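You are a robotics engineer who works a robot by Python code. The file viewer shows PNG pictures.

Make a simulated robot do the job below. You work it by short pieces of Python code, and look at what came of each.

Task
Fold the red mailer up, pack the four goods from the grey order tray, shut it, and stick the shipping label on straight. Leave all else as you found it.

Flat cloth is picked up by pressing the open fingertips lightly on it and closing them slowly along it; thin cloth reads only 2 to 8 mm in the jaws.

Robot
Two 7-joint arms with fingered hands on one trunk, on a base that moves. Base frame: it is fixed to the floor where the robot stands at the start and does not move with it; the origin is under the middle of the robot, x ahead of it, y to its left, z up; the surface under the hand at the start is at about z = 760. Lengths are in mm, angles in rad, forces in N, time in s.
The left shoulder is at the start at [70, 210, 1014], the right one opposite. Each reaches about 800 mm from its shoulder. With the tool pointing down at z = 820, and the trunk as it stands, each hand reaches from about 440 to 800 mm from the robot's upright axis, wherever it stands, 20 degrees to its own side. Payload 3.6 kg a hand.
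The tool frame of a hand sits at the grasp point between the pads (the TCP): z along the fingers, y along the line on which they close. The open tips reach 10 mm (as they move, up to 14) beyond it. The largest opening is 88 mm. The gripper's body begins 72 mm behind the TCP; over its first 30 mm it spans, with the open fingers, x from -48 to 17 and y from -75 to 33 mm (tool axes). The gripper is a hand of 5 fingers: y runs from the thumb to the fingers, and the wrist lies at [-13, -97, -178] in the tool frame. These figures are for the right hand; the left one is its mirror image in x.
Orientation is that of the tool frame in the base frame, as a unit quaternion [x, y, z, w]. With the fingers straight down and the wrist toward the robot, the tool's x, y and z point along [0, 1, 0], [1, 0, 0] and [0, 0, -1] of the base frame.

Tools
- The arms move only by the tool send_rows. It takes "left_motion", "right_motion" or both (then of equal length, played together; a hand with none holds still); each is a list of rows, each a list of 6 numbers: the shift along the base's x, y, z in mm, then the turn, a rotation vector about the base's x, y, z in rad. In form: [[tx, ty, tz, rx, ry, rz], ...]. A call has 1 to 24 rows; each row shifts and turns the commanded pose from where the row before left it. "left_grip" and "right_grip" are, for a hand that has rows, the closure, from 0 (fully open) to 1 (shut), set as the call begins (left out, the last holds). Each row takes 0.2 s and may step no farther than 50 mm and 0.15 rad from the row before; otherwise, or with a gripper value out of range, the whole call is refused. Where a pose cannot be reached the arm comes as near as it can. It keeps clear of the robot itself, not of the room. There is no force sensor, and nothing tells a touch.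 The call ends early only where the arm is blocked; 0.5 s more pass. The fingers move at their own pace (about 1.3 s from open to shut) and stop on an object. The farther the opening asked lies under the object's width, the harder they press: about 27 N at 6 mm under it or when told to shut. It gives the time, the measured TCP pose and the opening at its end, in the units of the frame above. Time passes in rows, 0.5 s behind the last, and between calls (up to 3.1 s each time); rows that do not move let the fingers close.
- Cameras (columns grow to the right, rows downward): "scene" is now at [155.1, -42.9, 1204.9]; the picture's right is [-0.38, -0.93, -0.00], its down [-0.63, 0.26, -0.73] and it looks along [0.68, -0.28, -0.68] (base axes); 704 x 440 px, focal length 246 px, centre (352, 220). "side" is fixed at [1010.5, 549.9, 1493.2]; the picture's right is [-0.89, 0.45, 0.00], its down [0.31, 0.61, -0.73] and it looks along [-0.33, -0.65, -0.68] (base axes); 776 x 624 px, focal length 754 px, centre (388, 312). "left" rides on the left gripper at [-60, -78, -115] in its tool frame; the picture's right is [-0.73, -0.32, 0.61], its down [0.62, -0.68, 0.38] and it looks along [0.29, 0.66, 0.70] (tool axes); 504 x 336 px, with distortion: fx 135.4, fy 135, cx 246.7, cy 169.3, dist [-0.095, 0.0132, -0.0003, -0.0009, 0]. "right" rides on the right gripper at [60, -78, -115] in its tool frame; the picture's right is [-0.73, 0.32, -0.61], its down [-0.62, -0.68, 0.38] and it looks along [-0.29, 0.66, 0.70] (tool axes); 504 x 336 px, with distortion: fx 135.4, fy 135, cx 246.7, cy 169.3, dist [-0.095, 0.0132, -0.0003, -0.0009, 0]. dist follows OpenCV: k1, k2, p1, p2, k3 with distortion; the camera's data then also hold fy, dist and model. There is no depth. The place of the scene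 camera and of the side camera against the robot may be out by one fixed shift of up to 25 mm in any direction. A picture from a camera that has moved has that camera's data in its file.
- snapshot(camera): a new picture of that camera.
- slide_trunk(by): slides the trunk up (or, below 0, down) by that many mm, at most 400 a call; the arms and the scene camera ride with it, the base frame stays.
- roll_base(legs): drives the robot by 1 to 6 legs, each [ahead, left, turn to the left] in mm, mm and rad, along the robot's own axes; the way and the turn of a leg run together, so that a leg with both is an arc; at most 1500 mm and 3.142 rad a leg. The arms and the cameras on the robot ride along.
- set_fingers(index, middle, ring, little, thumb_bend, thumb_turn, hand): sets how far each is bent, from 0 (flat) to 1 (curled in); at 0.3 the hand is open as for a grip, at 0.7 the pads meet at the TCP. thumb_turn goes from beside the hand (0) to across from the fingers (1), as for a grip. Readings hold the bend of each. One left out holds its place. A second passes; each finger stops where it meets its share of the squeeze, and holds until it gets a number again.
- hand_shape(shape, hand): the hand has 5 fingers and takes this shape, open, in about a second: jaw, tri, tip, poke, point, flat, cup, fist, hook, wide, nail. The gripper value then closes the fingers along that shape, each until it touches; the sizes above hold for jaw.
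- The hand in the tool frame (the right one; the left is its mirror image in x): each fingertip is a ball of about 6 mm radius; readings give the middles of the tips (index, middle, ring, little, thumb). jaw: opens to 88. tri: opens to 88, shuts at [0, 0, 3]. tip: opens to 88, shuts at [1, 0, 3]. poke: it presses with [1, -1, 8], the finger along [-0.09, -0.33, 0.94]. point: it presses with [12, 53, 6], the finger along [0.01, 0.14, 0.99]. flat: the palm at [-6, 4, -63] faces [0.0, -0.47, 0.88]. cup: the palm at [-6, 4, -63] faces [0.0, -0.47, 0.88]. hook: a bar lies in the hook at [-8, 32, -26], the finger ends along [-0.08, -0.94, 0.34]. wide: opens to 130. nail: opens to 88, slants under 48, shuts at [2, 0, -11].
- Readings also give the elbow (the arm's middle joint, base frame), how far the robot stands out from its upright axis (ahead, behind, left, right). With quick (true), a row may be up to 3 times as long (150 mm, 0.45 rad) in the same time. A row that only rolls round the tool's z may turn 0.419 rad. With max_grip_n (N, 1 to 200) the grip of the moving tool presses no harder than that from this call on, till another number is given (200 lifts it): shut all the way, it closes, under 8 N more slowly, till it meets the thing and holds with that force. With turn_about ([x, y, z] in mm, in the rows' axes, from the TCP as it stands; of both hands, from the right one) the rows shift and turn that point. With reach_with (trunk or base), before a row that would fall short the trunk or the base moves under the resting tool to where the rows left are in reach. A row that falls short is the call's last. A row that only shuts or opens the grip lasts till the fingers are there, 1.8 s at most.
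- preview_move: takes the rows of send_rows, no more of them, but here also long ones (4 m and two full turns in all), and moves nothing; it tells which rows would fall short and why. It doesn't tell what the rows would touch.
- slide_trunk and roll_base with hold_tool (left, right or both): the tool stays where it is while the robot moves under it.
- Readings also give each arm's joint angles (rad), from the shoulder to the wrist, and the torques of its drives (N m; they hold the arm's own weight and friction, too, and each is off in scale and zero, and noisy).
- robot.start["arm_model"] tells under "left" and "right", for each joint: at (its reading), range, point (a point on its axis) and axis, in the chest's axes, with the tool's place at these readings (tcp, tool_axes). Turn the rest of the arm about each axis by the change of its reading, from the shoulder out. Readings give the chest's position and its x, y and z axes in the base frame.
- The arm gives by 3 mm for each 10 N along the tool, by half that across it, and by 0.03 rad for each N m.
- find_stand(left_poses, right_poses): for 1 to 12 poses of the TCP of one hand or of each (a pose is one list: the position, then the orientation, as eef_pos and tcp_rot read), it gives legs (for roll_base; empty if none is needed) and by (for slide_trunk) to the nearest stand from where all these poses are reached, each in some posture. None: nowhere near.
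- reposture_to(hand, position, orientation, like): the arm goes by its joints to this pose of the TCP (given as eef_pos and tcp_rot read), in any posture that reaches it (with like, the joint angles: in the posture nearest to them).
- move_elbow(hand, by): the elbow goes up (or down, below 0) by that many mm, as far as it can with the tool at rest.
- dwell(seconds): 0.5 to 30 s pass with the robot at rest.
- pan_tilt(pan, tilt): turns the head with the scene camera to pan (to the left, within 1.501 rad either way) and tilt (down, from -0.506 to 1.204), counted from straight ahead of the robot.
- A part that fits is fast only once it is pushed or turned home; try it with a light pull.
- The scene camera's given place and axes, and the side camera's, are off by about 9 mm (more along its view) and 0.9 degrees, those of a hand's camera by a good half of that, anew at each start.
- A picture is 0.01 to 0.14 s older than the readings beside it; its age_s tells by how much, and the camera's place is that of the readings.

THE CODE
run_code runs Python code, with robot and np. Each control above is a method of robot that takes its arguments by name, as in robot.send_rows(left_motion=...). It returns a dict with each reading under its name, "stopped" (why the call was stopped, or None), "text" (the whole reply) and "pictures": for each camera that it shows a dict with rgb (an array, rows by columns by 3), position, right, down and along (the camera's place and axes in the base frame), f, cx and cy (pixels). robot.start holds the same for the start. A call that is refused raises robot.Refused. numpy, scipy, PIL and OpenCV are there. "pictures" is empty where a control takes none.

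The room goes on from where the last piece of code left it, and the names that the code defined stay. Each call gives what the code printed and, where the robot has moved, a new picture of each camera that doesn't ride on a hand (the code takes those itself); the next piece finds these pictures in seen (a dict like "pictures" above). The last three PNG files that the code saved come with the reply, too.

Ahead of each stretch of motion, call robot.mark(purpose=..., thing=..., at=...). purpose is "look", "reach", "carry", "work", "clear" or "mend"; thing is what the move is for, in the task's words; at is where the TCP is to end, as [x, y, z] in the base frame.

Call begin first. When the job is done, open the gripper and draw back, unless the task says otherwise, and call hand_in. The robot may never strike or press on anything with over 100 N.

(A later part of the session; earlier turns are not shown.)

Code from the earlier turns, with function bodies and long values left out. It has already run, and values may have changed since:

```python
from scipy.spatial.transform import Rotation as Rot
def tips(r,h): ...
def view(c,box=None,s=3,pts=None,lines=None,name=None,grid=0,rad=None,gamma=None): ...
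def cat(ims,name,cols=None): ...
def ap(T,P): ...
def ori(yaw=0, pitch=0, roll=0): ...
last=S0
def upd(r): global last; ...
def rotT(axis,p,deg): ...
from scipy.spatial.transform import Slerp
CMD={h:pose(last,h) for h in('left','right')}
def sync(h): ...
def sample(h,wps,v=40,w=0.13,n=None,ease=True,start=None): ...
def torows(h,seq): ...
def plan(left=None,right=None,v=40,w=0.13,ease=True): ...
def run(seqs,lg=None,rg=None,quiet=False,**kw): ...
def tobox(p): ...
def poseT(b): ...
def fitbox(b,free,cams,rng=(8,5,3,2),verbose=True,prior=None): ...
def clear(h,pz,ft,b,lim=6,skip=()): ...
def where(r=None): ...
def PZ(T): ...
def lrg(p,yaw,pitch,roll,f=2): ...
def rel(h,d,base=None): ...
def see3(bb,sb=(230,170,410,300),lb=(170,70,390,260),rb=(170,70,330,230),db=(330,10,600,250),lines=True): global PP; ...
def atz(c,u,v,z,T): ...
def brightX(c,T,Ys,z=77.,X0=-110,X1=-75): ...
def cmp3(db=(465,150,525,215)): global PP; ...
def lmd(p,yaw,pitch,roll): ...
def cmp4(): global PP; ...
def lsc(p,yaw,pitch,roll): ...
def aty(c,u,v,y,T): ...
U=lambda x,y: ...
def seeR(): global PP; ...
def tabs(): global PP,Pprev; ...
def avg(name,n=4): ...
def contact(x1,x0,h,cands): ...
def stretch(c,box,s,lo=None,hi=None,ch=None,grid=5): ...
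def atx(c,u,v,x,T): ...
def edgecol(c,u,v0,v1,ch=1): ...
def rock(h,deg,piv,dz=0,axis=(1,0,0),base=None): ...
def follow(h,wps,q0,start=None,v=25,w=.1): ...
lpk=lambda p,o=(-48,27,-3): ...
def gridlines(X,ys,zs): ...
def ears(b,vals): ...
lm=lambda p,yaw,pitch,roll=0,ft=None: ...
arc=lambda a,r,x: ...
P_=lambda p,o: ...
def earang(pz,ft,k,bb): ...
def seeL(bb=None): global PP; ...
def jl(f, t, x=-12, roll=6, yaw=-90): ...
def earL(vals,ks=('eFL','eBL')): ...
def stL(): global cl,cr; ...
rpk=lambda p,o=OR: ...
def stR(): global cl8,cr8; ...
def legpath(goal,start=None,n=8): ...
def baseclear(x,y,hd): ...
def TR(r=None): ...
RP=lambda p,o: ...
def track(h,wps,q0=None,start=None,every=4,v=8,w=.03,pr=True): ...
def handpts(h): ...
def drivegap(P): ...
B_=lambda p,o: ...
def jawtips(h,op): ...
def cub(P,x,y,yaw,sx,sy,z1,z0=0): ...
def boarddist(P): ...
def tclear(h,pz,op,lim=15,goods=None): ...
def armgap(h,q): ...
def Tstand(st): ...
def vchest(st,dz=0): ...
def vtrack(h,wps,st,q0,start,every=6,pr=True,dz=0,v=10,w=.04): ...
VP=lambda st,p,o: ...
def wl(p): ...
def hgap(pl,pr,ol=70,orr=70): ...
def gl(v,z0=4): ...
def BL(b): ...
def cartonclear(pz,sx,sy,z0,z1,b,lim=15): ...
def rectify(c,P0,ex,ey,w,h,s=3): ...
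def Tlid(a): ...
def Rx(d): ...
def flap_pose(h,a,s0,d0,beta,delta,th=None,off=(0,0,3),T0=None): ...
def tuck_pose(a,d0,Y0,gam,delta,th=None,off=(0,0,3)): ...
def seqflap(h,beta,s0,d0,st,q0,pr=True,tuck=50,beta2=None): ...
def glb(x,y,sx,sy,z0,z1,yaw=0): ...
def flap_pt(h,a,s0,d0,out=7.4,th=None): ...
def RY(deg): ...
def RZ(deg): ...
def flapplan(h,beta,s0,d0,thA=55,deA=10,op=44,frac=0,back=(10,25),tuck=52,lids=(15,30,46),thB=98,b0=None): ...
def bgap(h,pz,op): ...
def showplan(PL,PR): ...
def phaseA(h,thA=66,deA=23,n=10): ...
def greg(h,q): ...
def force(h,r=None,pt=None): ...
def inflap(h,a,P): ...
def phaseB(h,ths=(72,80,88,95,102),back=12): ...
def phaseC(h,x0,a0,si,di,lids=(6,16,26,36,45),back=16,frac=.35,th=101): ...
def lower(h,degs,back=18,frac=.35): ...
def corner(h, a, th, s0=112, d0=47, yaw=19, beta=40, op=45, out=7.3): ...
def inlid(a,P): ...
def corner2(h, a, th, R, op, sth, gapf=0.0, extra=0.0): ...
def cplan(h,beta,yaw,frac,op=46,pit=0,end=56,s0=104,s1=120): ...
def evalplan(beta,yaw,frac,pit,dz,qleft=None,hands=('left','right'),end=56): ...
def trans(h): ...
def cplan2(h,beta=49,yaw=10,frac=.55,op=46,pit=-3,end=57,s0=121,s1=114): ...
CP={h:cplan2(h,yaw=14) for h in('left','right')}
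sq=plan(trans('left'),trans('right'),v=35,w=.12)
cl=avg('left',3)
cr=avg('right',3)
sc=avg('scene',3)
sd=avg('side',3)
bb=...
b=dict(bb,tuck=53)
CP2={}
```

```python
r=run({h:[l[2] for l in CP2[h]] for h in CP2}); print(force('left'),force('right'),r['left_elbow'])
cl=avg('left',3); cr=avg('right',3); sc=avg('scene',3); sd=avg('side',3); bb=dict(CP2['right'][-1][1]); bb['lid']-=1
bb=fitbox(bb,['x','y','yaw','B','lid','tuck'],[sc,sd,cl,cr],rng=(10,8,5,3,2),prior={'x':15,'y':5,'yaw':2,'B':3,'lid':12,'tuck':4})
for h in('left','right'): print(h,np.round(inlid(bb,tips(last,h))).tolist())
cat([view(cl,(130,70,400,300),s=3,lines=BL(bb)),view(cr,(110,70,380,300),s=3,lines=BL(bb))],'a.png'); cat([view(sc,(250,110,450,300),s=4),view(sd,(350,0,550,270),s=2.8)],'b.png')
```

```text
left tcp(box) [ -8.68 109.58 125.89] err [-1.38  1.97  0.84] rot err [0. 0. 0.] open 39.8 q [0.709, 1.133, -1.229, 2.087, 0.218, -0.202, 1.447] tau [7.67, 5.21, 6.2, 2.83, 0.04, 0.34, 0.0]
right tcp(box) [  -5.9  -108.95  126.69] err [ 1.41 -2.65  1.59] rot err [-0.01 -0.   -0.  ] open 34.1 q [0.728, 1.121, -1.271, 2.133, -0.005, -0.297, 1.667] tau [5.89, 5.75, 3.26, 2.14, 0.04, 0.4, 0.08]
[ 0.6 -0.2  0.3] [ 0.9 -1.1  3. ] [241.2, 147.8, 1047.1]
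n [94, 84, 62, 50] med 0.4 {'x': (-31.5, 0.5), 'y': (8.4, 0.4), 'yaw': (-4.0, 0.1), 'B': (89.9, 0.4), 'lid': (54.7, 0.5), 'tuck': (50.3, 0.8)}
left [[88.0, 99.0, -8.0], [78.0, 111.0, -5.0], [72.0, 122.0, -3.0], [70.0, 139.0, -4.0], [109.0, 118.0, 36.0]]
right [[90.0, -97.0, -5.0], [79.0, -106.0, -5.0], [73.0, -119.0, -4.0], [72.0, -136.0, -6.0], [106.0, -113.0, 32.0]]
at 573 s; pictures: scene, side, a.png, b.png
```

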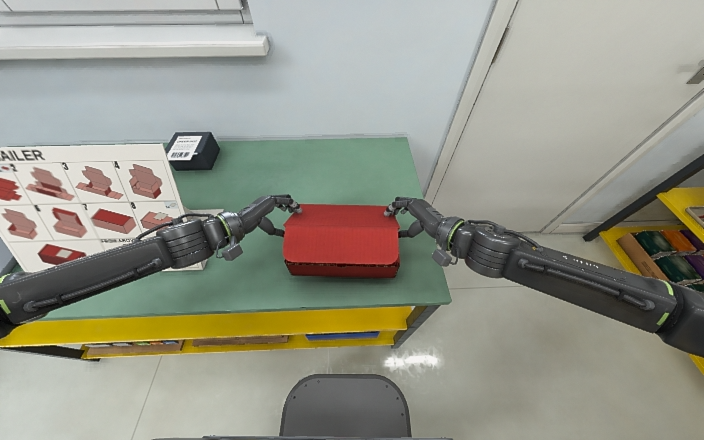

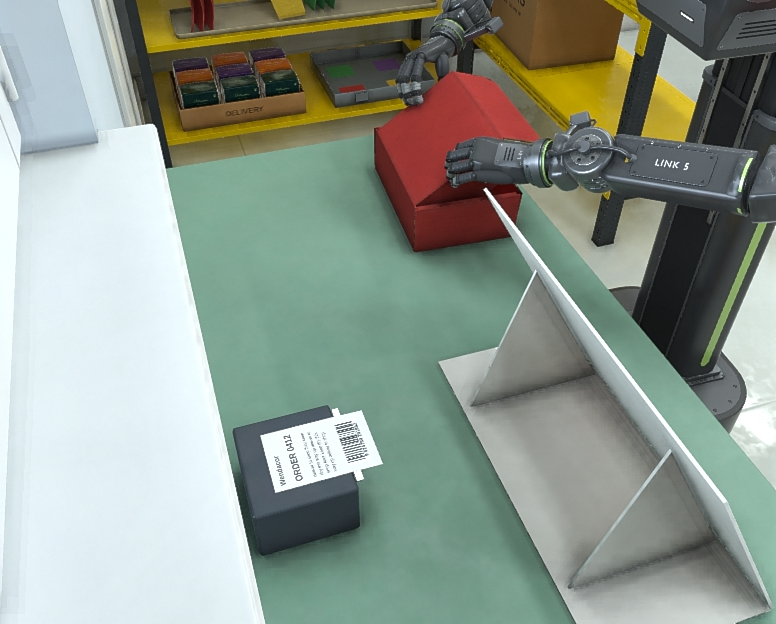

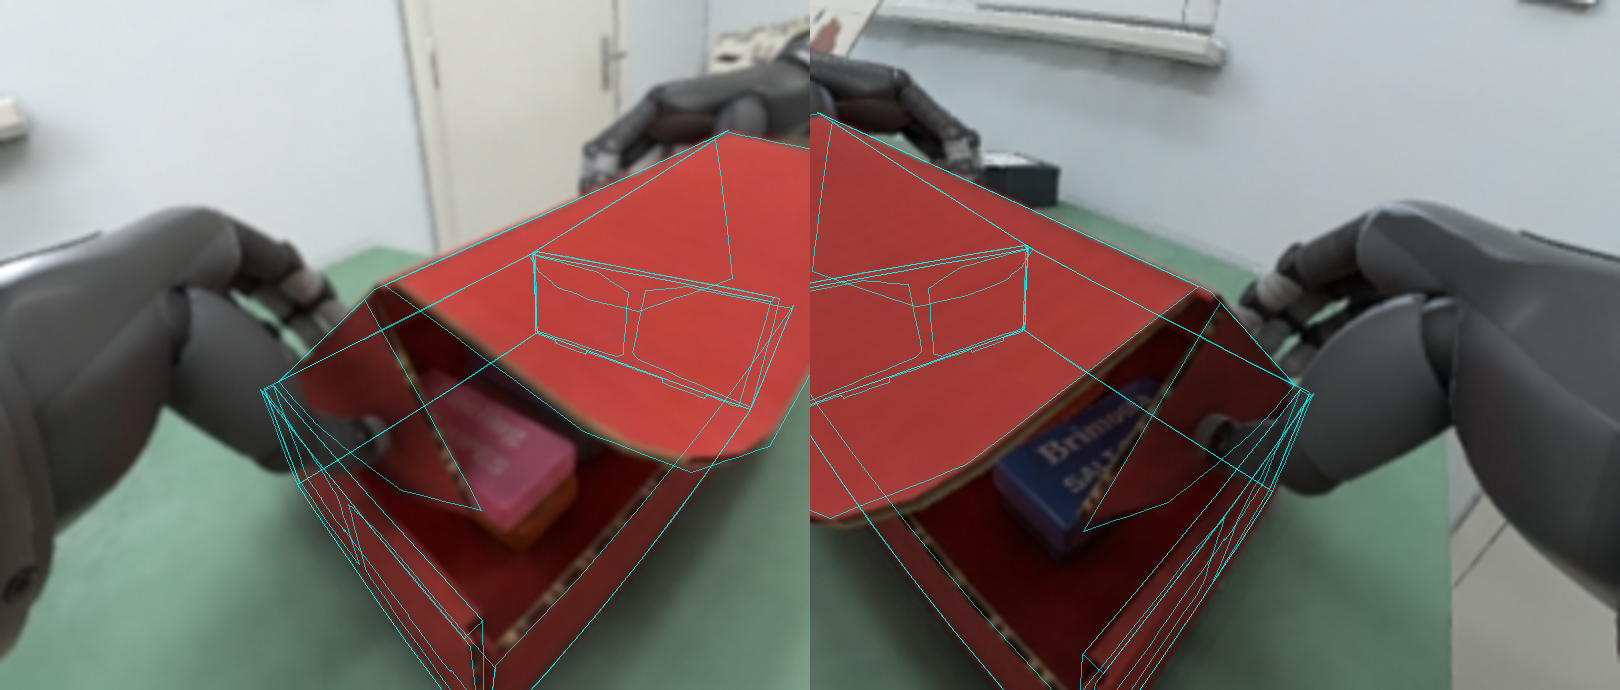

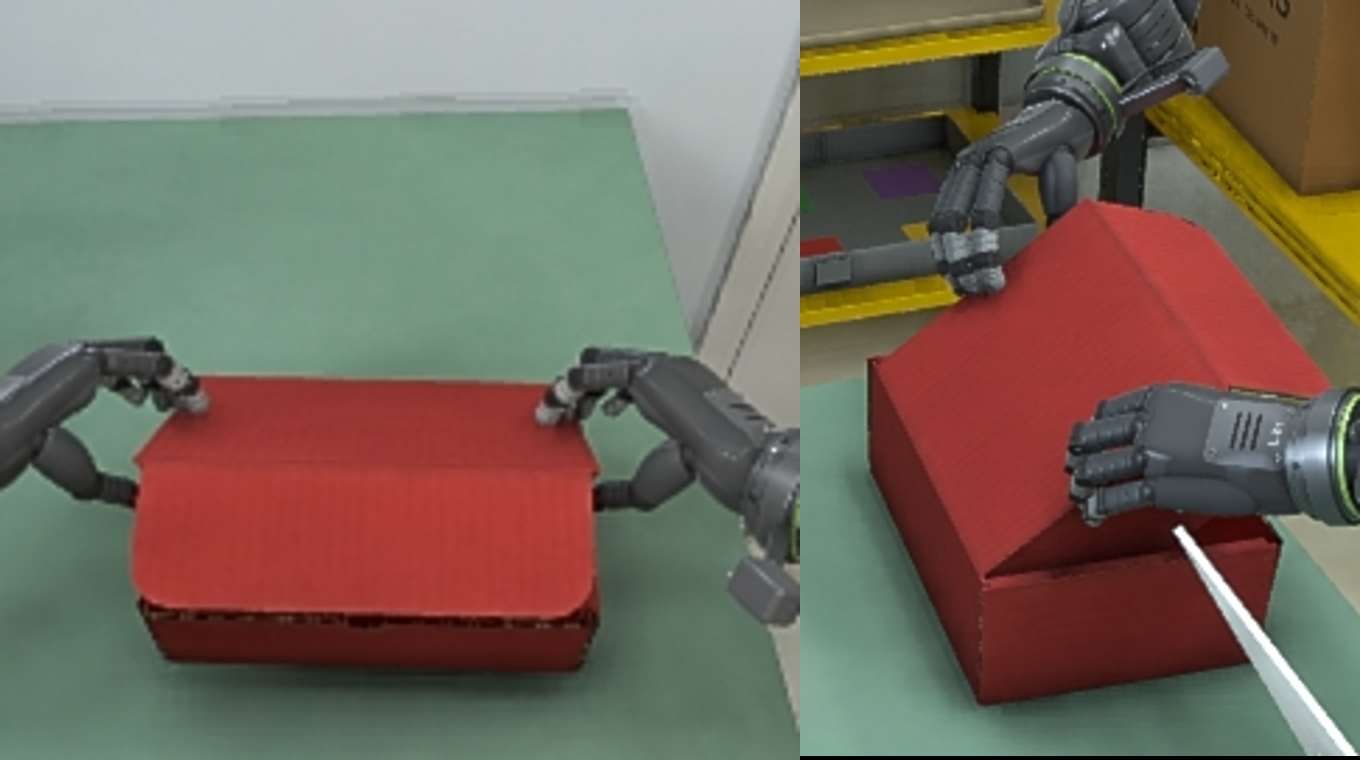

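```python
b=dict(bb,tuck=52,dL=89,dR=89); TB=poseT(b); st=tuple(where())
def tuck_pt(a,d,Y,out=7.3,th=None):
    th=a['tuck'] if th is None else th; return ap(poseT(a)@Tlid(a)@rotT((0,-1,0),(321,0,0),th),(321+d,Y,-out))
def tuckR(a,al=30,gam=28):
    al,g=np.radians(al),np.radians(gam); y=np.array([-np.sin(al),0,-np.cos(al)]); z0=np.array([-np.cos(al),0,np.sin(al)]); z=z0*np.cos(g)+np.array([0,1.,0])*np.sin(g)
    return (poseT(a)@Tlid(a))[:3,:3]@np.c_[np.cross(y,z),y,z]
def tuckgrip(a,op,d=43,Y=-5,out=7.3,al=30,gam=28):
    R=tuckR(a,al,gam); return tuck_pt(a,d,Y,out)-R@jawtips('right',op)[4],R
for lid0 in(40,):
    q=last['right_joint angles']; p0=CMD['right']
    p,R=CMD['right']; a0=dict(b,lid=lid0); pre=tuckgrip(a0,48,out=45); sl=Slerp([0,1],Rot.from_matrix([R,pre[1]]))
    W1=[(ap(TB,(-14,-150,150)),R),(ap(TB,(-35,-150,215)),sl(.5).as_matrix()),(ap(TB,(-50,-80,250)),pre[1]),pre]
    for x in W1:
        q,ep,mg,m6=vtrack('right',[x],st,q,p0,pr=False); p0=x; print(np.round(tobox(x[0])),np.round(q,2),ep,mg,m6,clear('right',x,jawtips('right',48),a0,lim=20))
    for lid,th in[(lid0,52),(lid0,78),(lid0,104),(55,104),(66,104),(72,104)]:
        aa=dict(b,lid=lid,tuck=th); x=tuckgrip(aa,48); q,ep,mg,m6=vtrack('right',[x],st,q,p0,pr=False); p0=x
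        print(lid,th,np.round(tobox(x[0])),np.round(q,2),ep,mg,m6,clear('right',x,jawtips('right',48),aa,lim=14),'tip',np.round(tobox(tuck_pt(aa,71,0,1.4))),np.round(inlid(aa,x[0]+jawtips('right',48)@x[1].T)[[0,1,2]]).tolist())
# back stop
for o in[(-86,15,0),(-86,25,0),(-80,20,5)]:
    R=TB[:3,:3]@ori(*o); t=jawtips('left',60); p=ap(TB,(90.5,10,64))-R@t[0]; x=(p,R)
    print(o,np.round(tobox(p+t@R.T)).tolist(),[clear('left',x,t,dict(b,lid=l),lim=12) for l in(30,45,70)],bgap('left',x,60))
    W2=[(ap(TB,(-12,152,152)),CMD['left'][1]),P_((60,165,160),(-45,22,-20)),(p+TB[:3,:3]@[14,45,45],R),x]
    print('   ',vtrack('left',W2,st,last['left_joint angles'],CMD['left'],pr=False))
```

```text
[ -14. -150.  150.] [ 0.77  1.28 -1.28  2.17  0.06 -0.18  1.68] 0.0 0.34 0.18 lid:index 16 | dR:index 16
[ -35. -150.  215.] [ 1.11  1.37 -1.4   2.43  0.51 -0.57  1.53] 0.0 0.09 0.24 
[-50. -80. 250.] [ 1.26  1.01 -1.32  2.51  0.65 -1.2   1.72] 3.7 0.0 0.65 
[-36.  -6. 253.] [ 1.29  0.7  -1.35  2.4   0.58 -1.39  1.81] 0.8 0.0 1.24 
40 52 [-35.  -6. 215.] [ 1.21  0.7  -1.42  2.38  0.45 -1.33  1.82] 0.0 0.04 1.33 lid:ring 11 | tuck:thumb -1 tip [-92.   0. 201.] [[163.0, -0.0, -23.0], [157.0, -12.0, -19.0], [154.0, -26.0, -18.0]]
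40 78 [-33.  -6. 195.] [ 1.17  0.71 -1.45  2.35  0.39 -1.3   1.83] 0.0 0.1 1.3 lid:ring -1 | tuck:thumb -1 tip [-85.   0. 170.] [[147.0, -0.0, -12.0], [141.0, -12.0, -8.0], [138.0, -26.0, -7.0]]
40 104 [-23.  -6. 179.] [ 1.14  0.71 -1.47  2.3   0.35 -1.24  1.82] 0.0 0.14 1.24 lid:ring -4 | tuck:thumb -1 tip [-64.   0. 146.] [[128.0, -0.0, -9.0], [121.0, -12.0, -5.0], [119.0, -26.0, -4.0]]
55 104 [-45.  -6. 148.] [ 0.96  0.71 -1.6   2.35 -0.21 -1.27  1.9 ] 0.0 0.14 1.25 lid:ring -4 | tuck:thumb -1 tip [-76.   0. 106.] [[128.0, -0.0, -9.0], [121.0, -12.0, -5.0], [119.0, -26.0, -4.0]]
66 104 [-56.  -6. 123.] [ 0.83  0.7  -1.7   2.28 -0.61 -1.27  1.97] 0.0 0.14 1.27 lid:ring -4 | tuck:thumb -1 tip [-78.   0.  75.] [[128.0, -0.0, -9.0], [121.0, -12.0, -5.0], [119.0, -26.0, -4.0]]
72 104 [-60.  -6. 108.] [ 0.78  0.68 -1.75  2.21 -0.82 -1.26  2.02] 0.0 0.15 1.26 F:thumb 3 | lid:ring -4 | tuck:thumb -1 tip [-77.   0.  58.] [[128.0, -0.0, -9.0], [121.0, -12.0, -5.0], [119.0, -26.0, -4.0]]
(-86, 15, 0) [[90.0, 10.0, 64.0], [104.0, 11.0, 63.0], [118.0, 13.0, 67.0], [131.0, 16.0, 79.0], [91.0, 80.0, 46.0]] ['B:thumb -4 | lid:thumb -4 | dL:thumb 8', 'B:thumb -4 | lid:thumb -4 | dL:thumb 9', 'B:thumb -4 | lid:thumb -4 | dL:thumb 9'] 123
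    (array([ 1.58,  0.34, -2.39,  1.09,  0.19,  0.71,  1.22]), np.float64(0.0), np.float64(0.12), np.float64(0.01))
(-86, 25, 0) [[90.0, 10.0, 64.0], [105.0, 10.0, 63.0], [118.0, 13.0, 67.0], [131.0, 18.0, 78.0], [91.0, 76.0, 34.0]] ['B:thumb -7 | lid:thumb -7 | dL:thumb 5 | sL:thumb 9 | iL:thumb 9', 'B:thumb -7 | lid:thumb -7 | dL:thumb 5 | sL:thumb 9 | iL:thumb 9', 'B:thumb -7 | lid:thumb -7 | dL:thumb 5 | sL:thumb 9 | iL:thumb 9'] 106
    (array([ 1.44,  0.39, -2.25,  1.  ,  0.25,  0.82,  1.09]), np.float64(0.0), np.float64(0.13), np.float64(0.01))
(-80, 20, 5) [[90.0, 10.0, 64.0], [104.0, 12.0, 64.0], [118.0, 16.0, 69.0], [129.0, 21.0, 82.0], [86.0, 78.0, 41.0]] ['B:thumb -9 | lid:thumb -12 | dL:palm -2 | sL:thumb 11 | iL:thumb 10', 'B:thumb -9 | lid:thumb -10 | dL:thumb 7 | sL:thumb 11 | iL:thumb 10', 'B:thumb -9 | lid:thumb -12 | dL:thumb 7 | sL:thumb 11 | iL:thumb 10'] 109
    (array([ 1.52,  0.47, -2.26,  1.26,  0.23,  0.51,  1.07]), np.float64(0.0), np.float64(0.13), np.float64(0.01))
at 573 s; pictures: none, as the robot has not moved
```

```python
def tuckR(a,al=30,gam=15,psi=32):
    al,g=np.radians(al),np.radians(gam); y=np.array([-np.sin(al),0,-np.cos(al)]); z0=np.array([-np.cos(al),0,np.sin(al)]); z=z0*np.cos(g)+np.array([0,1.,0])*np.sin(g)
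    return (poseT(a)@Tlid(a))[:3,:3]@RZ(-psi)@np.c_[np.cross(y,z),y,z]
def tuckgrip(a,op,d=43,Y=-15,out=7.3,**k):
    R=tuckR(a,**k); return tuck_pt(a,d,Y,out)-R@jawtips('right',op)[4],R
for k in[dict(al=34,gam=15,psi=32),dict(al=38,gam=10,psi=40)]:
    lid0=40; q=last['right_joint angles']; p0=CMD['right']; OPR=54
    p,R=CMD['right']; a0=dict(b,lid=lid0); pre=tuckgrip(a0,OPR,out=35,**k); sl=Slerp([0,1],Rot.from_matrix([R,pre[1]]))
    W1=[(ap(TB,(-12,-148,152)),sl(.08).as_matrix()),(ap(TB,(-25,-140,220)),sl(.6).as_matrix()),(ap(TB,(-35,-80,248)),pre[1]),pre]
    for x in W1:
        q,ep,mg,m6=vtrack('right',[x],st,q,p0,pr=False); p0=x; print(np.round(tobox(x[0])),np.round(q,2),ep,mg,m6,clear('right',x,jawtips('right',OPR),a0,lim=20))
    for lid,th in[(lid0,52),(lid0,78),(lid0,104),(55,104),(71,104)]:
        aa=dict(b,lid=lid,tuck=th); x=tuckgrip(aa,OPR,**k); q,ep,mg,m6=vtrack('right',[x],st,q,p0,pr=False); p0=x
        print(lid,th,np.round(tobox(x[0])),np.round(q,2),ep,mg,m6,clear('right',x,jawtips('right',OPR),aa,lim=14),np.round(inlid(aa,x[0]+jawtips('right',OPR)@x[1].T)[[0,1,2]]).tolist())
for o in[(-97,8,-3)]:
    R=TB[:3,:3]@ori(*o); t=jawtips('left',50); p=ap(TB,(90.5,5,64))-R@t[0]; x=(p,R)
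    print(o,np.round(tobox(p+t@R.T)).tolist(),[clear('left',x,t,dict(b,lid=l),lim=12) for l in(30,45,70)],bgap('left',x,50))
    W2=[(ap(TB,(-8,150,155)),RY(-6)@CMD['left'][1]),P_((50,168,175),(-32,6,-22)),P_((100,130,135),(-68,4,-8)),(p+TB[:3,:3]@[16,30,35],R),x]
    print('   ',vtrack('left',W2,st,last['left_joint angles'],CMD['left'],every=6))
    for c in sample('left',W2,v=35,w=.14): print(np.round(tobox(c[0])),bgap('left',c,50),clear('left',c,t,dict(b,lid=40),lim=15))
```

```text
[ -12. -148.  152.] [ 0.86  1.28 -1.36  2.17  0.14 -0.18  1.64] 0.0 0.35 0.18 lid:index 13 | dR:index 13
[ -25. -140.  220.] [ 1.6   1.33 -1.89  2.27  0.96 -0.26  1.18] 0.0 0.24 0.19 
[-35. -80. 248.] [ 1.64  1.16 -1.8   2.31  1.   -0.44  1.37] 0.0 0.21 0.29 
[-34.  -7. 243.] [ 1.51  0.91 -1.68  2.28  0.72 -0.62  1.68] 0.0 0.21 0.46 
40 52 [-33.  -7. 215.] [ 1.43  0.9  -1.68  2.25  0.62 -0.59  1.7 ] 0.0 0.24 0.59 tuck:thumb -1 [[164.0, 9.0, -26.0], [153.0, -0.0, -23.0], [146.0, -13.0, -23.0]]
40 78 [-31.  -7. 196.] [ 1.37  0.89 -1.69  2.23  0.55 -0.57  1.71] 0.0 0.27 0.57 lid:middle 4 | tuck:thumb -1 [[148.0, 9.0, -14.0], [137.0, -0.0, -12.0], [130.0, -13.0, -12.0]]
40 104 [-21.  -7. 179.] [ 1.34  0.87 -1.7   2.17  0.52 -0.53  1.7 ] 0.0 0.31 0.53 lid:palm -2 | tuck:palm -2 [[128.0, 9.0, -11.0], [118.0, -0.0, -9.0], [111.0, -13.0, -9.0]]
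55 104 [-43.  -7. 149.] [ 0.99  0.9  -1.56  2.25 -0.06 -0.59  1.8 ] 0.0 0.27 0.55 lid:palm -2 | tuck:palm -2 [[128.0, 9.0, -11.0], [118.0, -0.0, -9.0], [111.0, -13.0, -9.0]]
71 104 [-58.  -7. 112.] [ 0.63  0.87 -1.42  2.18 -0.69 -0.55  1.91] 0.0 0.27 0.55 F:thumb 6 | lid:palm -2 | tuck:palm -2 [[128.0, 9.0, -11.0], [118.0, -0.0, -9.0], [111.0, -13.0, -9.0]]
[ -12. -148.  152.] [ 0.89  1.28 -1.38  2.16  0.16 -0.17  1.62] 0.0 0.35 0.17 lid:index 13 | dR:index 13
[ -25. -140.  220.] [ 2.03  1.24 -2.37  2.22  1.16 -0.1   1.04] 0.0 0.2 0.1 
[-35. -80. 248.] [ 2.08  1.03 -2.31  2.23  1.32 -0.17  1.14] 0.0 0.21 0.12 
[-35.  -3. 242.] [ 1.73  0.87 -1.91  2.21  0.85 -0.41  1.62] 0.0 0.28 0.21 
40 52 [-34.  -3. 214.] [ 1.62  0.86 -1.89  2.19  0.75 -0.4   1.64] 0.0 0.31 0.4 lid:middle 13 | tuck:thumb -1 [[164.0, 15.0, -23.0], [153.0, 7.0, -20.0], [145.0, -5.0, -21.0]]
40 78 [-32.  -3. 195.] [ 1.55  0.86 -1.88  2.16  0.68 -0.39  1.65] 0.0 0.34 0.39 lid:middle 2 | tuck:thumb -1 [[148.0, 15.0, -11.0], [137.0, 7.0, -9.0], [129.0, -5.0, -10.0]]
40 104 [-22.  -3. 178.] [ 1.52  0.84 -1.89  2.1   0.66 -0.35  1.64] 0.0 0.38 0.35 lid:middle -1 | tuck:thumb -1 [[129.0, 15.0, -8.0], [118.0, 7.0, -6.0], [110.0, -5.0, -7.0]]
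55 104 [-44.  -3. 148.] [ 1.12  0.9  -1.64  2.2   0.09 -0.48  1.71] 0.0 0.31 0.38 lid:middle -1 | tuck:thumb -1 [[129.0, 15.0, -8.0], [118.0, 7.0, -6.0], [110.0, -5.0, -7.0]]
71 104 [-58.  -3. 111.] [ 0.71  0.88 -1.44  2.17 -0.51 -0.46  1.77] 0.0 0.31 0.46 F:thumb 6 | lid:middle -1 | tuck:thumb -1 [[129.0, 15.0, -8.0], [118.0, 7.0, -6.0], [110.0, -5.0, -7.0]]
(-97, 8, -3) [[90.0, 5.0, 64.0], [104.0, 3.0, 62.0], [118.0, 2.0, 66.0], [132.0, 1.0, 77.0], [103.0, 66.0, 56.0]] ['B:index 0 | lid:index 0', 'B:index 0 | lid:index 0', 'B:index 0 | lid:index 0'] 163
0 [ -5. 117. 131.] ep  0 mg 0.43 [ 0.77  1.16 -1.28  2.09  0.27 -0.19  1.44] elb [-302.  474.  299.]
6 [  3. 153. 159.] ep  0 mg 0.45 [ 1.6   1.21 -2.07  2.06  0.84 -0.08  1.16] elb [-280.  483.  390.]
12 [ 38. 164. 171.] ep  0 mg 0.00 [ 2.08  0.9  -2.56  1.87 -0.26  0.14  2.45] elb [-223.  436.  478.]
18 [ 62. 159. 166.] ep  0 mg 0.12 [ 1.99  0.81 -2.45  1.69 -0.42  0.34  2.47] elb [-197.  415.  471.]
24 [ 79. 146. 152.] ep  0 mg 0.26 [ 1.85  0.73 -2.31  1.52 -0.44  0.51  2.28] elb [-173.  395.  449.]
30 [ 97. 133. 138.] ep  0 mg 0.35 [ 1.75  0.63 -2.21  1.33 -0.46  0.68  2.09] elb [-150.  368.  429.]
36 [106. 106. 121.] ep  0 mg 0.46 [ 1.62  0.51 -2.1   1.13 -0.45  0.85  1.85] elb [-131.  336.  400.]
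42 [113.  76. 103.] ep  0 mg 0.36 [ 1.51  0.36 -2.02  0.87 -0.44  1.05  1.62] elb [-115.  290.  370.]
48 [102.  41.  70.] ep  0 mg 0.36 [ 1.43  0.26 -2.01  0.79 -0.44  1.05  1.54] elb [-111.  261.  346.]
49 [99. 35. 62.] ep  0 mg 0.38 [ 1.42  0.25 -2.01  0.8  -0.44  1.03  1.54] elb [-111.  258.  342.]
    (array([ 1.42,  0.25, -2.01,  0.8 , -0.44,  1.03,  1.54]), np.float64(0.0), np.float64(0.0), np.float64(0.0))
[ -6. 123. 135.] 119 lid:index -7 | dL:index -6
[ -8. 149. 154.] 111 board:wristj 12
[ 11. 156. 162.] 100 board:wristj -1
[ 31. 162. 168.] 88 board:wristj 13
[ 50. 168. 175.] 74 
[ 60. 161. 167.] 62 
[ 69. 153. 159.] 55 
[ 79. 146. 152.] 52 
[ 89. 139. 144.] 56 
[ 98. 131. 136.] 66 
[103. 116. 127.] 78 
[107.  99. 117.] 94 
[111.  82. 107.] 114 
[115.  66.  98.] 136 
[105.  45.  74.] 154 B:index 7 | lid:index 7
[99. 35. 62.] 163 B:index 0 | lid:index 0
at 573 s; pictures: none, as the robot has not moved
```

```python
RS=TB[:3,:3]@ori(-97,8,-3); tS=jawtips('left',50); pS=ap(TB,(90.5,5,64))-RS@tS[0]
pl,Rl=CMD['left']; pr_,Rr_=CMD['right']
W2=[(ap(TB,(-6,148,150)),RY(-8)@Rl),P_((25,168,178),(-5,4,-24)),P_((85,150,170),(-40,0,-10)),P_((112,100,135),(-76,3,-4)),(pS+TB[:3,:3]@[18,22,30],RS)]
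print(vtrack('left',W2+[(pS,RS)],st,last['left_joint angles'],CMD['left'],every=6))
KT=dict(al=36,gam=12,psi=32); OPR=53
a0=dict(b,lid=40); pre=tuckgrip(a0,OPR,out=35,**KT); sl=Slerp([0,1],Rot.from_matrix([Rr_,pre[1]]))
W1=[(ap(TB,(-8,-148,150)),RY(-7)@Rr_),(ap(TB,(-15,-150,215)),RY(-8)@sl(.45).as_matrix()),(ap(TB,(-30,-95,262)),pre[1])]
print(vtrack('right',W1+[pre],st,last['right_joint angles'],CMD['right'],every=6))
sL=sample('left',W2,v=35,w=.14); sR=sample('right',W1,n=len(sL))
for a,c in zip(sL,sR): print(np.round(tobox(a[0])),bgap('left',a,50),[clear('left',a,tS,dict(b,lid=l),lim=10).split('board')[0] for l in(54,35)],np.round(tobox(c[0])),[clear('right',c,jawtips('right',OPR),dict(b,lid=l),lim=10) for l in(54,35)])
for lid,th in[(40,104),(71,104)]:
    aa=dict(b,lid=lid,tuck=th); x=tuckgrip(aa,OPR,**KT); print(clear('right',x,jawtips('right',OPR),aa,lim=14))
```

```text
0 [ -5. 118. 130.] ep  0 mg 0.43 [ 0.8   1.16 -1.3   2.08  0.29 -0.19  1.43] elb [-301.  474.  301.]
6 [  1. 153. 157.] ep  0 mg 0.40 [ 1.37  1.24 -1.79  2.11  0.74 -0.25  1.29] elb [-291.  486.  368.]
12 [ 20. 165. 173.] ep  0 mg 0.39 [ 1.51  1.19 -1.79  2.12  0.89 -0.58  1.31] elb [-271.  478.  385.]
18 [ 40. 163. 176.] ep  0 mg 0.51 [ 1.6   1.09 -1.83  2.    1.14 -0.62  1.  ] elb [-246.  464.  397.]
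24 [ 61. 157. 173.] ep  0 mg 0.68 [ 1.64  0.98 -1.86  1.83  1.47 -0.61  0.52] elb [-219.  445.  405.]
30 [ 83. 151. 170.] ep  0 mg 0.71 [ 1.61  0.87 -1.81  1.65  1.72 -0.7   0.07] elb [-192.  422.  402.]
36 [ 94. 133. 158.] ep  0 mg 0.65 [ 1.53  0.78 -1.73  1.5   1.89 -0.76 -0.32] elb [-174.  402.  385.]
42 [104. 114. 145.] ep  0 mg 0.54 [ 1.45  0.67 -1.64  1.34  2.01 -0.87 -0.67] elb [-156.  375.  366.]
48 [113.  93. 128.] ep  0 mg 0.41 [ 1.38  0.54 -1.57  1.14  2.1  -1.01 -1.  ] elb [-138.  340.  347.]
54 [116.  66. 101.] ep  0 mg 0.23 [ 1.3   0.36 -1.51  0.84  2.18 -1.18 -1.35] elb [-123.  288.  324.]
60 [99. 35. 62.] ep  0 mg 0.26 [ 1.23  0.29 -1.51  0.8   2.18 -1.15 -1.44] elb [-123.  266.  302.]
(array([ 1.23,  0.29, -1.51,  0.8 ,  2.18, -1.15, -1.44]), np.float64(0.0), np.float64(0.17), np.float64(0.13))
0 [  -7. -113.  130.] ep  0 mg 0.38 [ 0.78  1.14 -1.31  2.13  0.06 -0.28  1.66] elb [-287. -484.  297.]
6 [ -10. -149.  167.] ep  0 mg 0.35 [ 1.35  1.28 -1.79  2.16  0.62 -0.2   1.39] elb [-287. -502.  370.]
12 [ -17. -142.  222.] ep  0 mg 0.30 [ 1.87  1.25 -2.13  2.21  1.27 -0.29  1.01] elb [-281. -500.  421.]
18 [-29. -99. 258.] ep  0 mg 0.23 [ 1.91  1.16 -2.03  2.28  1.2  -0.42  1.23] elb [-257. -486.  438.]
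24 [-33. -44. 250.] ep  0 mg 0.22 [ 1.77  0.99 -1.91  2.29  0.89 -0.52  1.59] elb [-210. -456.  430.]
28 [-35.  -6. 242.] ep  0 mg 0.24 [ 1.69  0.86 -1.84  2.27  0.75 -0.61  1.74] elb [-180. -430.  419.]
(array([ 1.69,  0.86, -1.84,  2.27,  0.75, -0.61,  1.74]), np.float64(0.0), np.float64(0.22), np.float64(0.2))
[ -5. 124. 134.] 117 ['lid:middle 9 | dL:thumb 7', 'lid:index -3 | dL:index -7'] [  -7. -109.  128.] ['lid:middle 3 | dR:thumb -7', 'lid:index -8 | dR:middle -8']
[ -5. 149. 151.] 109 ['', ''] [  -7. -119.  133.] ['lid:middle 7 | dR:thumb 3', 'lid:index -6 | dR:middle -7']
[  6. 155. 160.] 114 ['', ''] [  -8. -129.  139.] ['', 'lid:index -0 | dR:index -6']
[ 16. 162. 170.] 113 ['', ''] [  -8. -138.  144.] ['', 'lid:index 5 | dR:index 3']
[ 26. 168. 178.] 112 ['', ''] [  -8. -148.  150.] ['', '']
[ 38. 164. 176.] 114 ['', ''] [  -9. -148.  161.] ['', '']
[ 50. 161. 175.] 112 ['', ''] [ -10. -149.  172.] ['', '']
[ 62. 157. 173.] 101 ['', ''] [ -12. -149.  183.] ['', '']
[ 73. 153. 172.] 94 ['', ''] [ -13. -149.  194.] ['', '']
[ 85. 150. 170.] 92 ['', ''] [ -14. -150.  205.] ['', '']
[ 91. 139. 162.] 88 ['', ''] [ -15. -149.  216.] ['', '']
[ 97. 129. 155.] 88 ['', ''] [ -18. -141.  223.] ['', '']
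[102. 118. 148.] 91 ['', ''] [ -20. -132.  230.] ['', '']
[108. 108. 140.] 98 ['', ''] [ -22. -124.  237.] ['', '']
[113.  96. 131.] 108 ['', ''] [ -24. -116.  244.] ['', '']
[114.  80. 115.] 119 ['', ''] [ -27. -107.  251.] ['', '']
[116.  65. 100.] 135 ['', ''] [-29. -99. 258.] ['', '']
[117.  57.  92.] 145 ['', ''] [-30. -95. 262.] ['', '']
lid:middle -1 | tuck:thumb -1
F:thumb 6 | lid:middle -1 | tuck:thumb -1
at 573 s; pictures: none, as the robot has not moved
```

```python
def two(h,first,rest,n1,n2): return sample(h,[first],n=n1,ease=False)+sample(h,rest,n=n2,start=first)
sL=two('left',W2[0],W2[1:],3,16); sR=two('right',W1[0],W1[1:],3,16)
print(np.round(np.linalg.norm(np.array(torows('left',sL))[:,3:],axis=1).max(),3))
robot.mark(purpose='reach',thing='back wall (left hand, as a stop) and tuck (right hand) of the red mailer',at=wl(pre[0]))
r=run({'left':sL,'right':sR},lg=1-50/88,rg=1-OPR/88)
cl=avg('left',3); cr=avg('right',3); sc=avg('scene',3); sd=avg('side',3)
best=[]
for l0 in(30,40,50):
    bb=fitbox(dict(b,lid=l0,B=88),['x','y','yaw','B','lid','tuck'],[sc,sd,cr],rng=(10,8,5,3,2),prior={'x':8,'y':5,'yaw':2,'B':3,'lid':15,'tuck':4}); best.append(bb)
bb=best[1]
cat([view(cl,s=1.6,lines=BL(bb)),view(cr,s=1.6,lines=BL(bb))],'a.png'); cat([view(sc,(250,110,450,300),s=4,lines=BL(bb)),view(sd,(350,0,550,270),s=2.8,lines=BL(bb))],'b.png')
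```

```text
0.139
left tcp(box) [119.27  56.59  91.89] err [ 2.09 -0.69 -0.51] rot err [ 0.01  0.   -0.  ] open 48.9 q [1.297, 0.286, -1.52, 0.716, 2.225, -1.248, -1.475] tau [17.48, 0.06, 5.08, 1.14, 0.62, -0.04, -0.01]
right tcp(box) [-28.66 -98.36 262.39] err [ 1.34 -3.36  0.39] rot err [ 0.   -0.   -0.01] open 51.0 q [1.901, 1.161, -2.011, 2.299, 1.162, -0.44, 1.272] tau [7.97, -0.49, 5.41, -0.57, -0.22, 0.66, 0.07]
n [117, 46, 104] med 0.23 {'x': (-32.4, 0.7), 'y': (10.2, 0.5), 'yaw': (-4.4, 0.2), 'B': (92.5, 0.6), 'lid': (34.0, 0.7), 'tuck': (52.2, 0.8)}
n [117, 46, 102] med 0.24 {'x': (-32.4, 0.7), 'y': (10.2, 0.5), 'yaw': (-4.4, 0.2), 'B': (92.4, 0.6), 'lid': (34.1, 0.7), 'tuck': (52.2, 0.8)}
n [121, 45, 102] med 0.24 {'x': (-32.2, 0.7), 'y': (10.3, 0.5), 'yaw': (-4.3, 0.2), 'B': (92.6, 0.6), 'lid': (33.9, 0.7), 'tuck': (52.2, 0.7)}
at 579 s; pictures: scene, side, a.png, b.png
```

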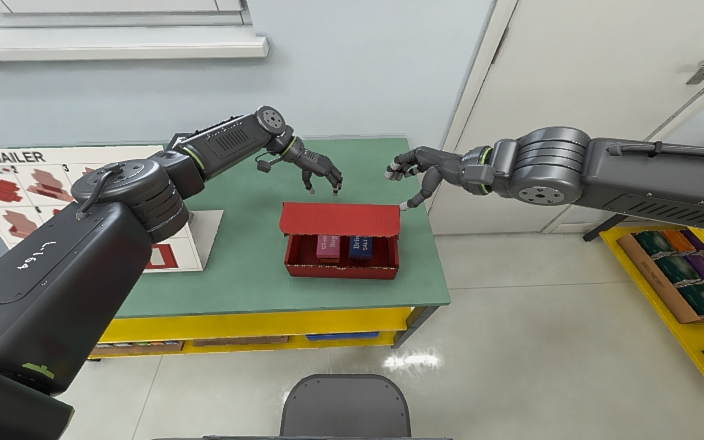

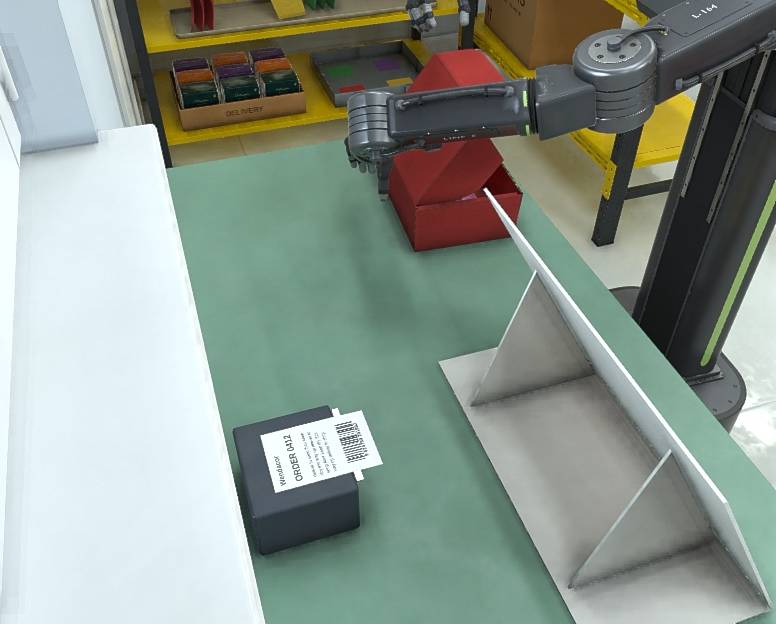

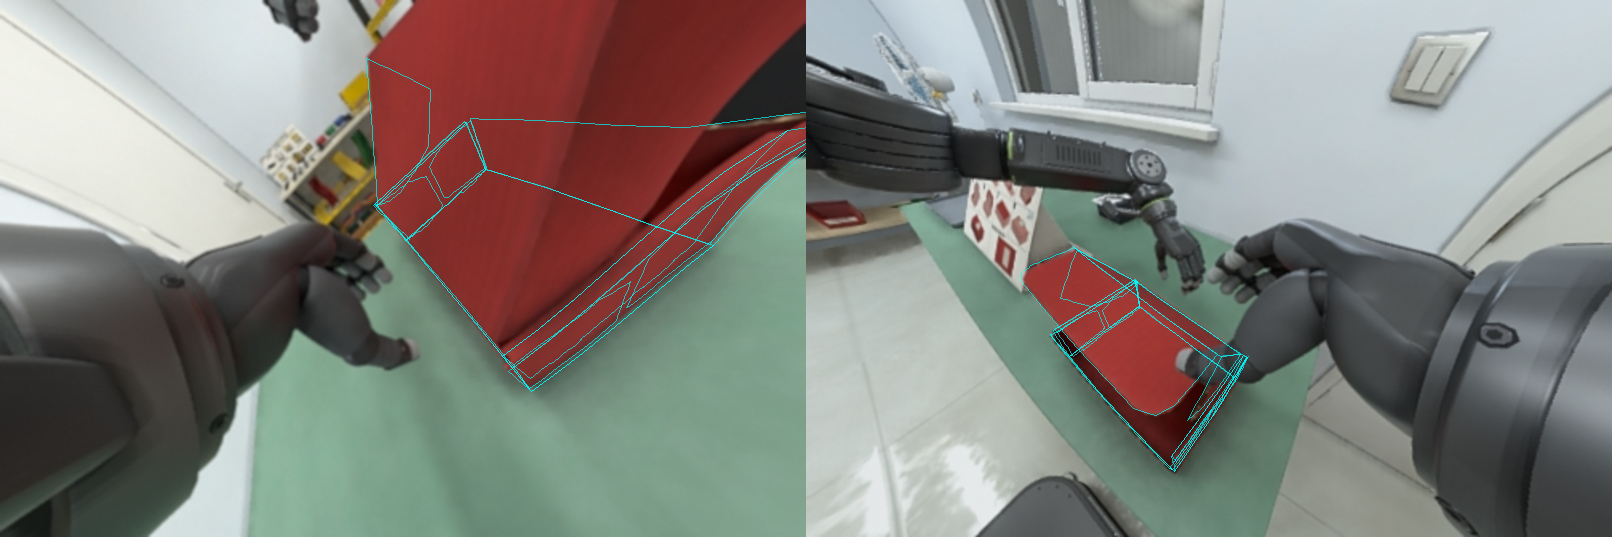

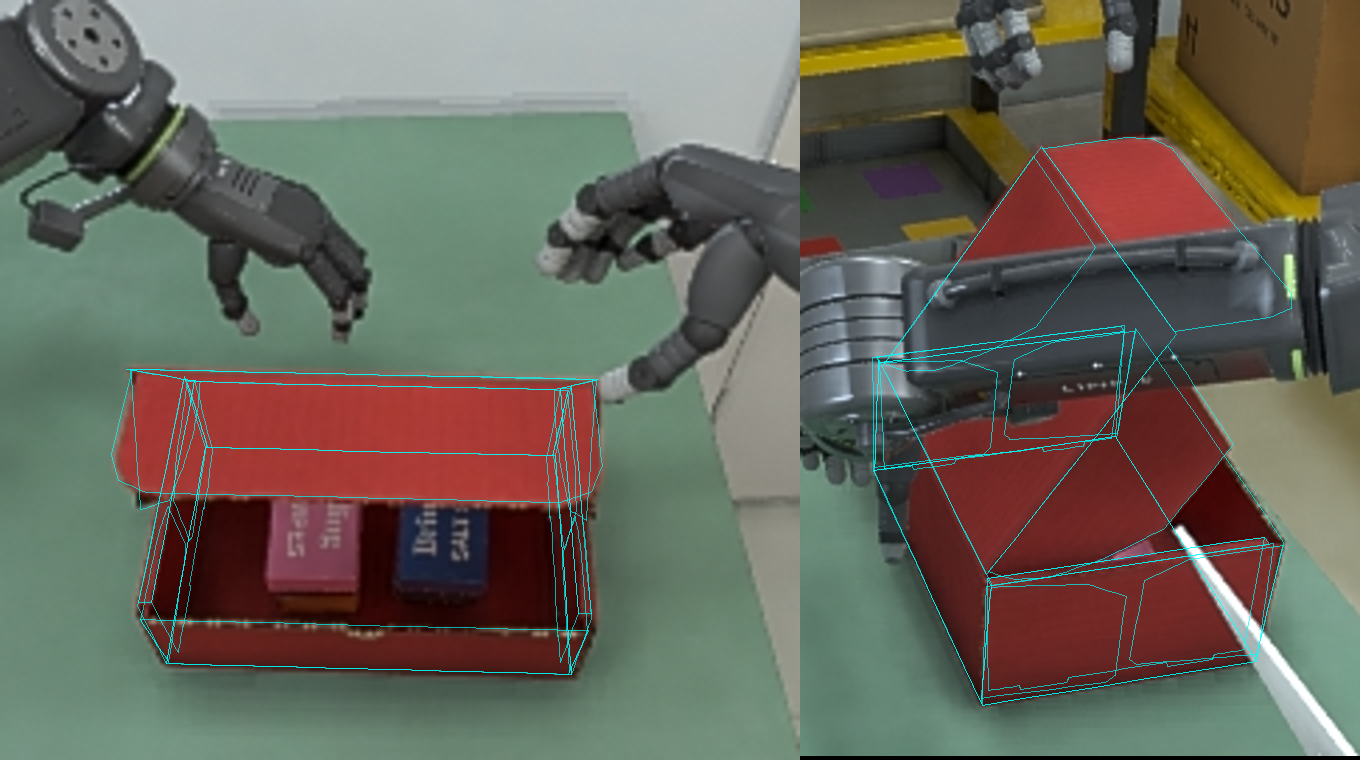

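```python
b=dict(bb); TB=poseT(b)
RS=TB[:3,:3]@ori(-97,8,-3); pS=ap(TB,(87.5,5,64))-RS@tS[0]
KT=dict(al=38,gam=12,psi=32); OPR=53
pre=tuckgrip(b,OPR,d=46,out=28,**KT); arc=[tuckgrip(dict(b,tuck=th),OPR,d=46-3*(th-52)/58,**KT) for th in(48,56,66,76,86,95,103,110)]
sR=sample('right',[pre],v=30)+arc; sL=sample('left',[(pS+TB[:3,:3]@[8,2,3],RS),(pS,RS)],n=5); sL+=[sL[-1]]*(len(sR)-len(sL))
print([clear('left',x,tS,b,lim=14) for x in sL[:5]]); print(clear('right',arc[-1],jawtips('right',OPR),dict(b,tuck=110),lim=14),[hgap(a,c,50,53) for a,c in zip(sL,sR)])
print(track('left',sL,pr=False),track('right',sR,pr=False),robot.preview_move(left_motion=torows('left',sL),right_motion=torows('right',sR))['text'][:30])
robot.mark(purpose='work',thing='tuck of the lid: turn it in',at=wl(arc[-1][0]))
r=run({'left':sL,'right':sR}); print(force('left'),force('right'))
cl=avg('left',3); cr=avg('right',3); sc=avg('scene',3); sd=avg('side',3)
bb=fitbox(dict(b,tuck=104,lid=b['lid']+3),['x','y','yaw','B','lid','tuck'],[sc,sd,cr],rng=(10,8,5,3,2),prior={'x':5,'y':5,'yaw':2,'B':3,'lid':15,'tuck':12})
print(np.round(inlid(bb,tips(last,'right'))).tolist(),np.round(tobox(tips(last,'left'))[0],1))
cat([view(cl,s=1.6,lines=BL(bb)),view(cr,s=1.6,lines=BL(bb))],'a.png'); cat([view(sc,(250,110,450,300),s=4,lines=BL(bb)),view(sd,(350,0,550,270),s=2.8,lines=BL(bb))],'b.png')
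```

```text
['', '', 'B:index 12 | lid:index 12', 'B:index 6 | lid:index 6', 'B:index 1 | lid:index 1']
lid:middle -2 | tuck:thumb -1 [177, 163, 148, 133, 124, 112, 108, 103, 97, 91, 85, 80, 76]
(array([ 1.24,  0.31, -1.54,  0.85,  2.2 , -1.13, -1.43]), np.float64(0.0), np.float64(0.2)) (array([ 1.57,  0.8 , -1.9 ,  2.12,  0.74, -0.5 ,  1.69]), np.float64(0.0), np.float64(0.22)) every row is in reach
left fin
left tcp(box) [97.31 34.59 63.49] err [ 1.13 -0.7   1.09] rot err [0.   0.01 0.01] open 48.9 q [1.253, 0.316, -1.571, 0.852, 2.227, -1.124, -1.433] tau [16.56, -0.98, 5.29, 1.17, 0.68, -0.35, -0.01]
right tcp(box) [-16.73  -7.21 182.09] err [-0.84 -1.64  2.7 ] rot err [ 0.   -0.   -0.01] open 52.7 q [1.559, 0.808, -1.876, 2.129, 0.737, -0.515, 1.689] tau [9.3, 2.74, 4.64, -0.76, -0.51, -0.28, -0.03]
[ 1.4 -0.4 -0.2] [-2.3  1.6  2.7]
n [120, 29, 96] med 0.45 {'x': (-31.0, 0.3), 'y': (10.3, 0.5), 'yaw': (-4.2, 0.2), 'B': (90.1, 0.7), 'lid': (38.5, 0.9), 'tuck': (95.6, 1.3)}
[[128.0, 7.0, -6.0], [118.0, -3.0, -7.0], [110.0, -14.0, -5.0], [109.0, -32.0, -8.0], [161.0, -15.0, 42.0]] [88.5  4.2 65.3]
at 582 s; pictures: scene, side, a.png, b.png
```

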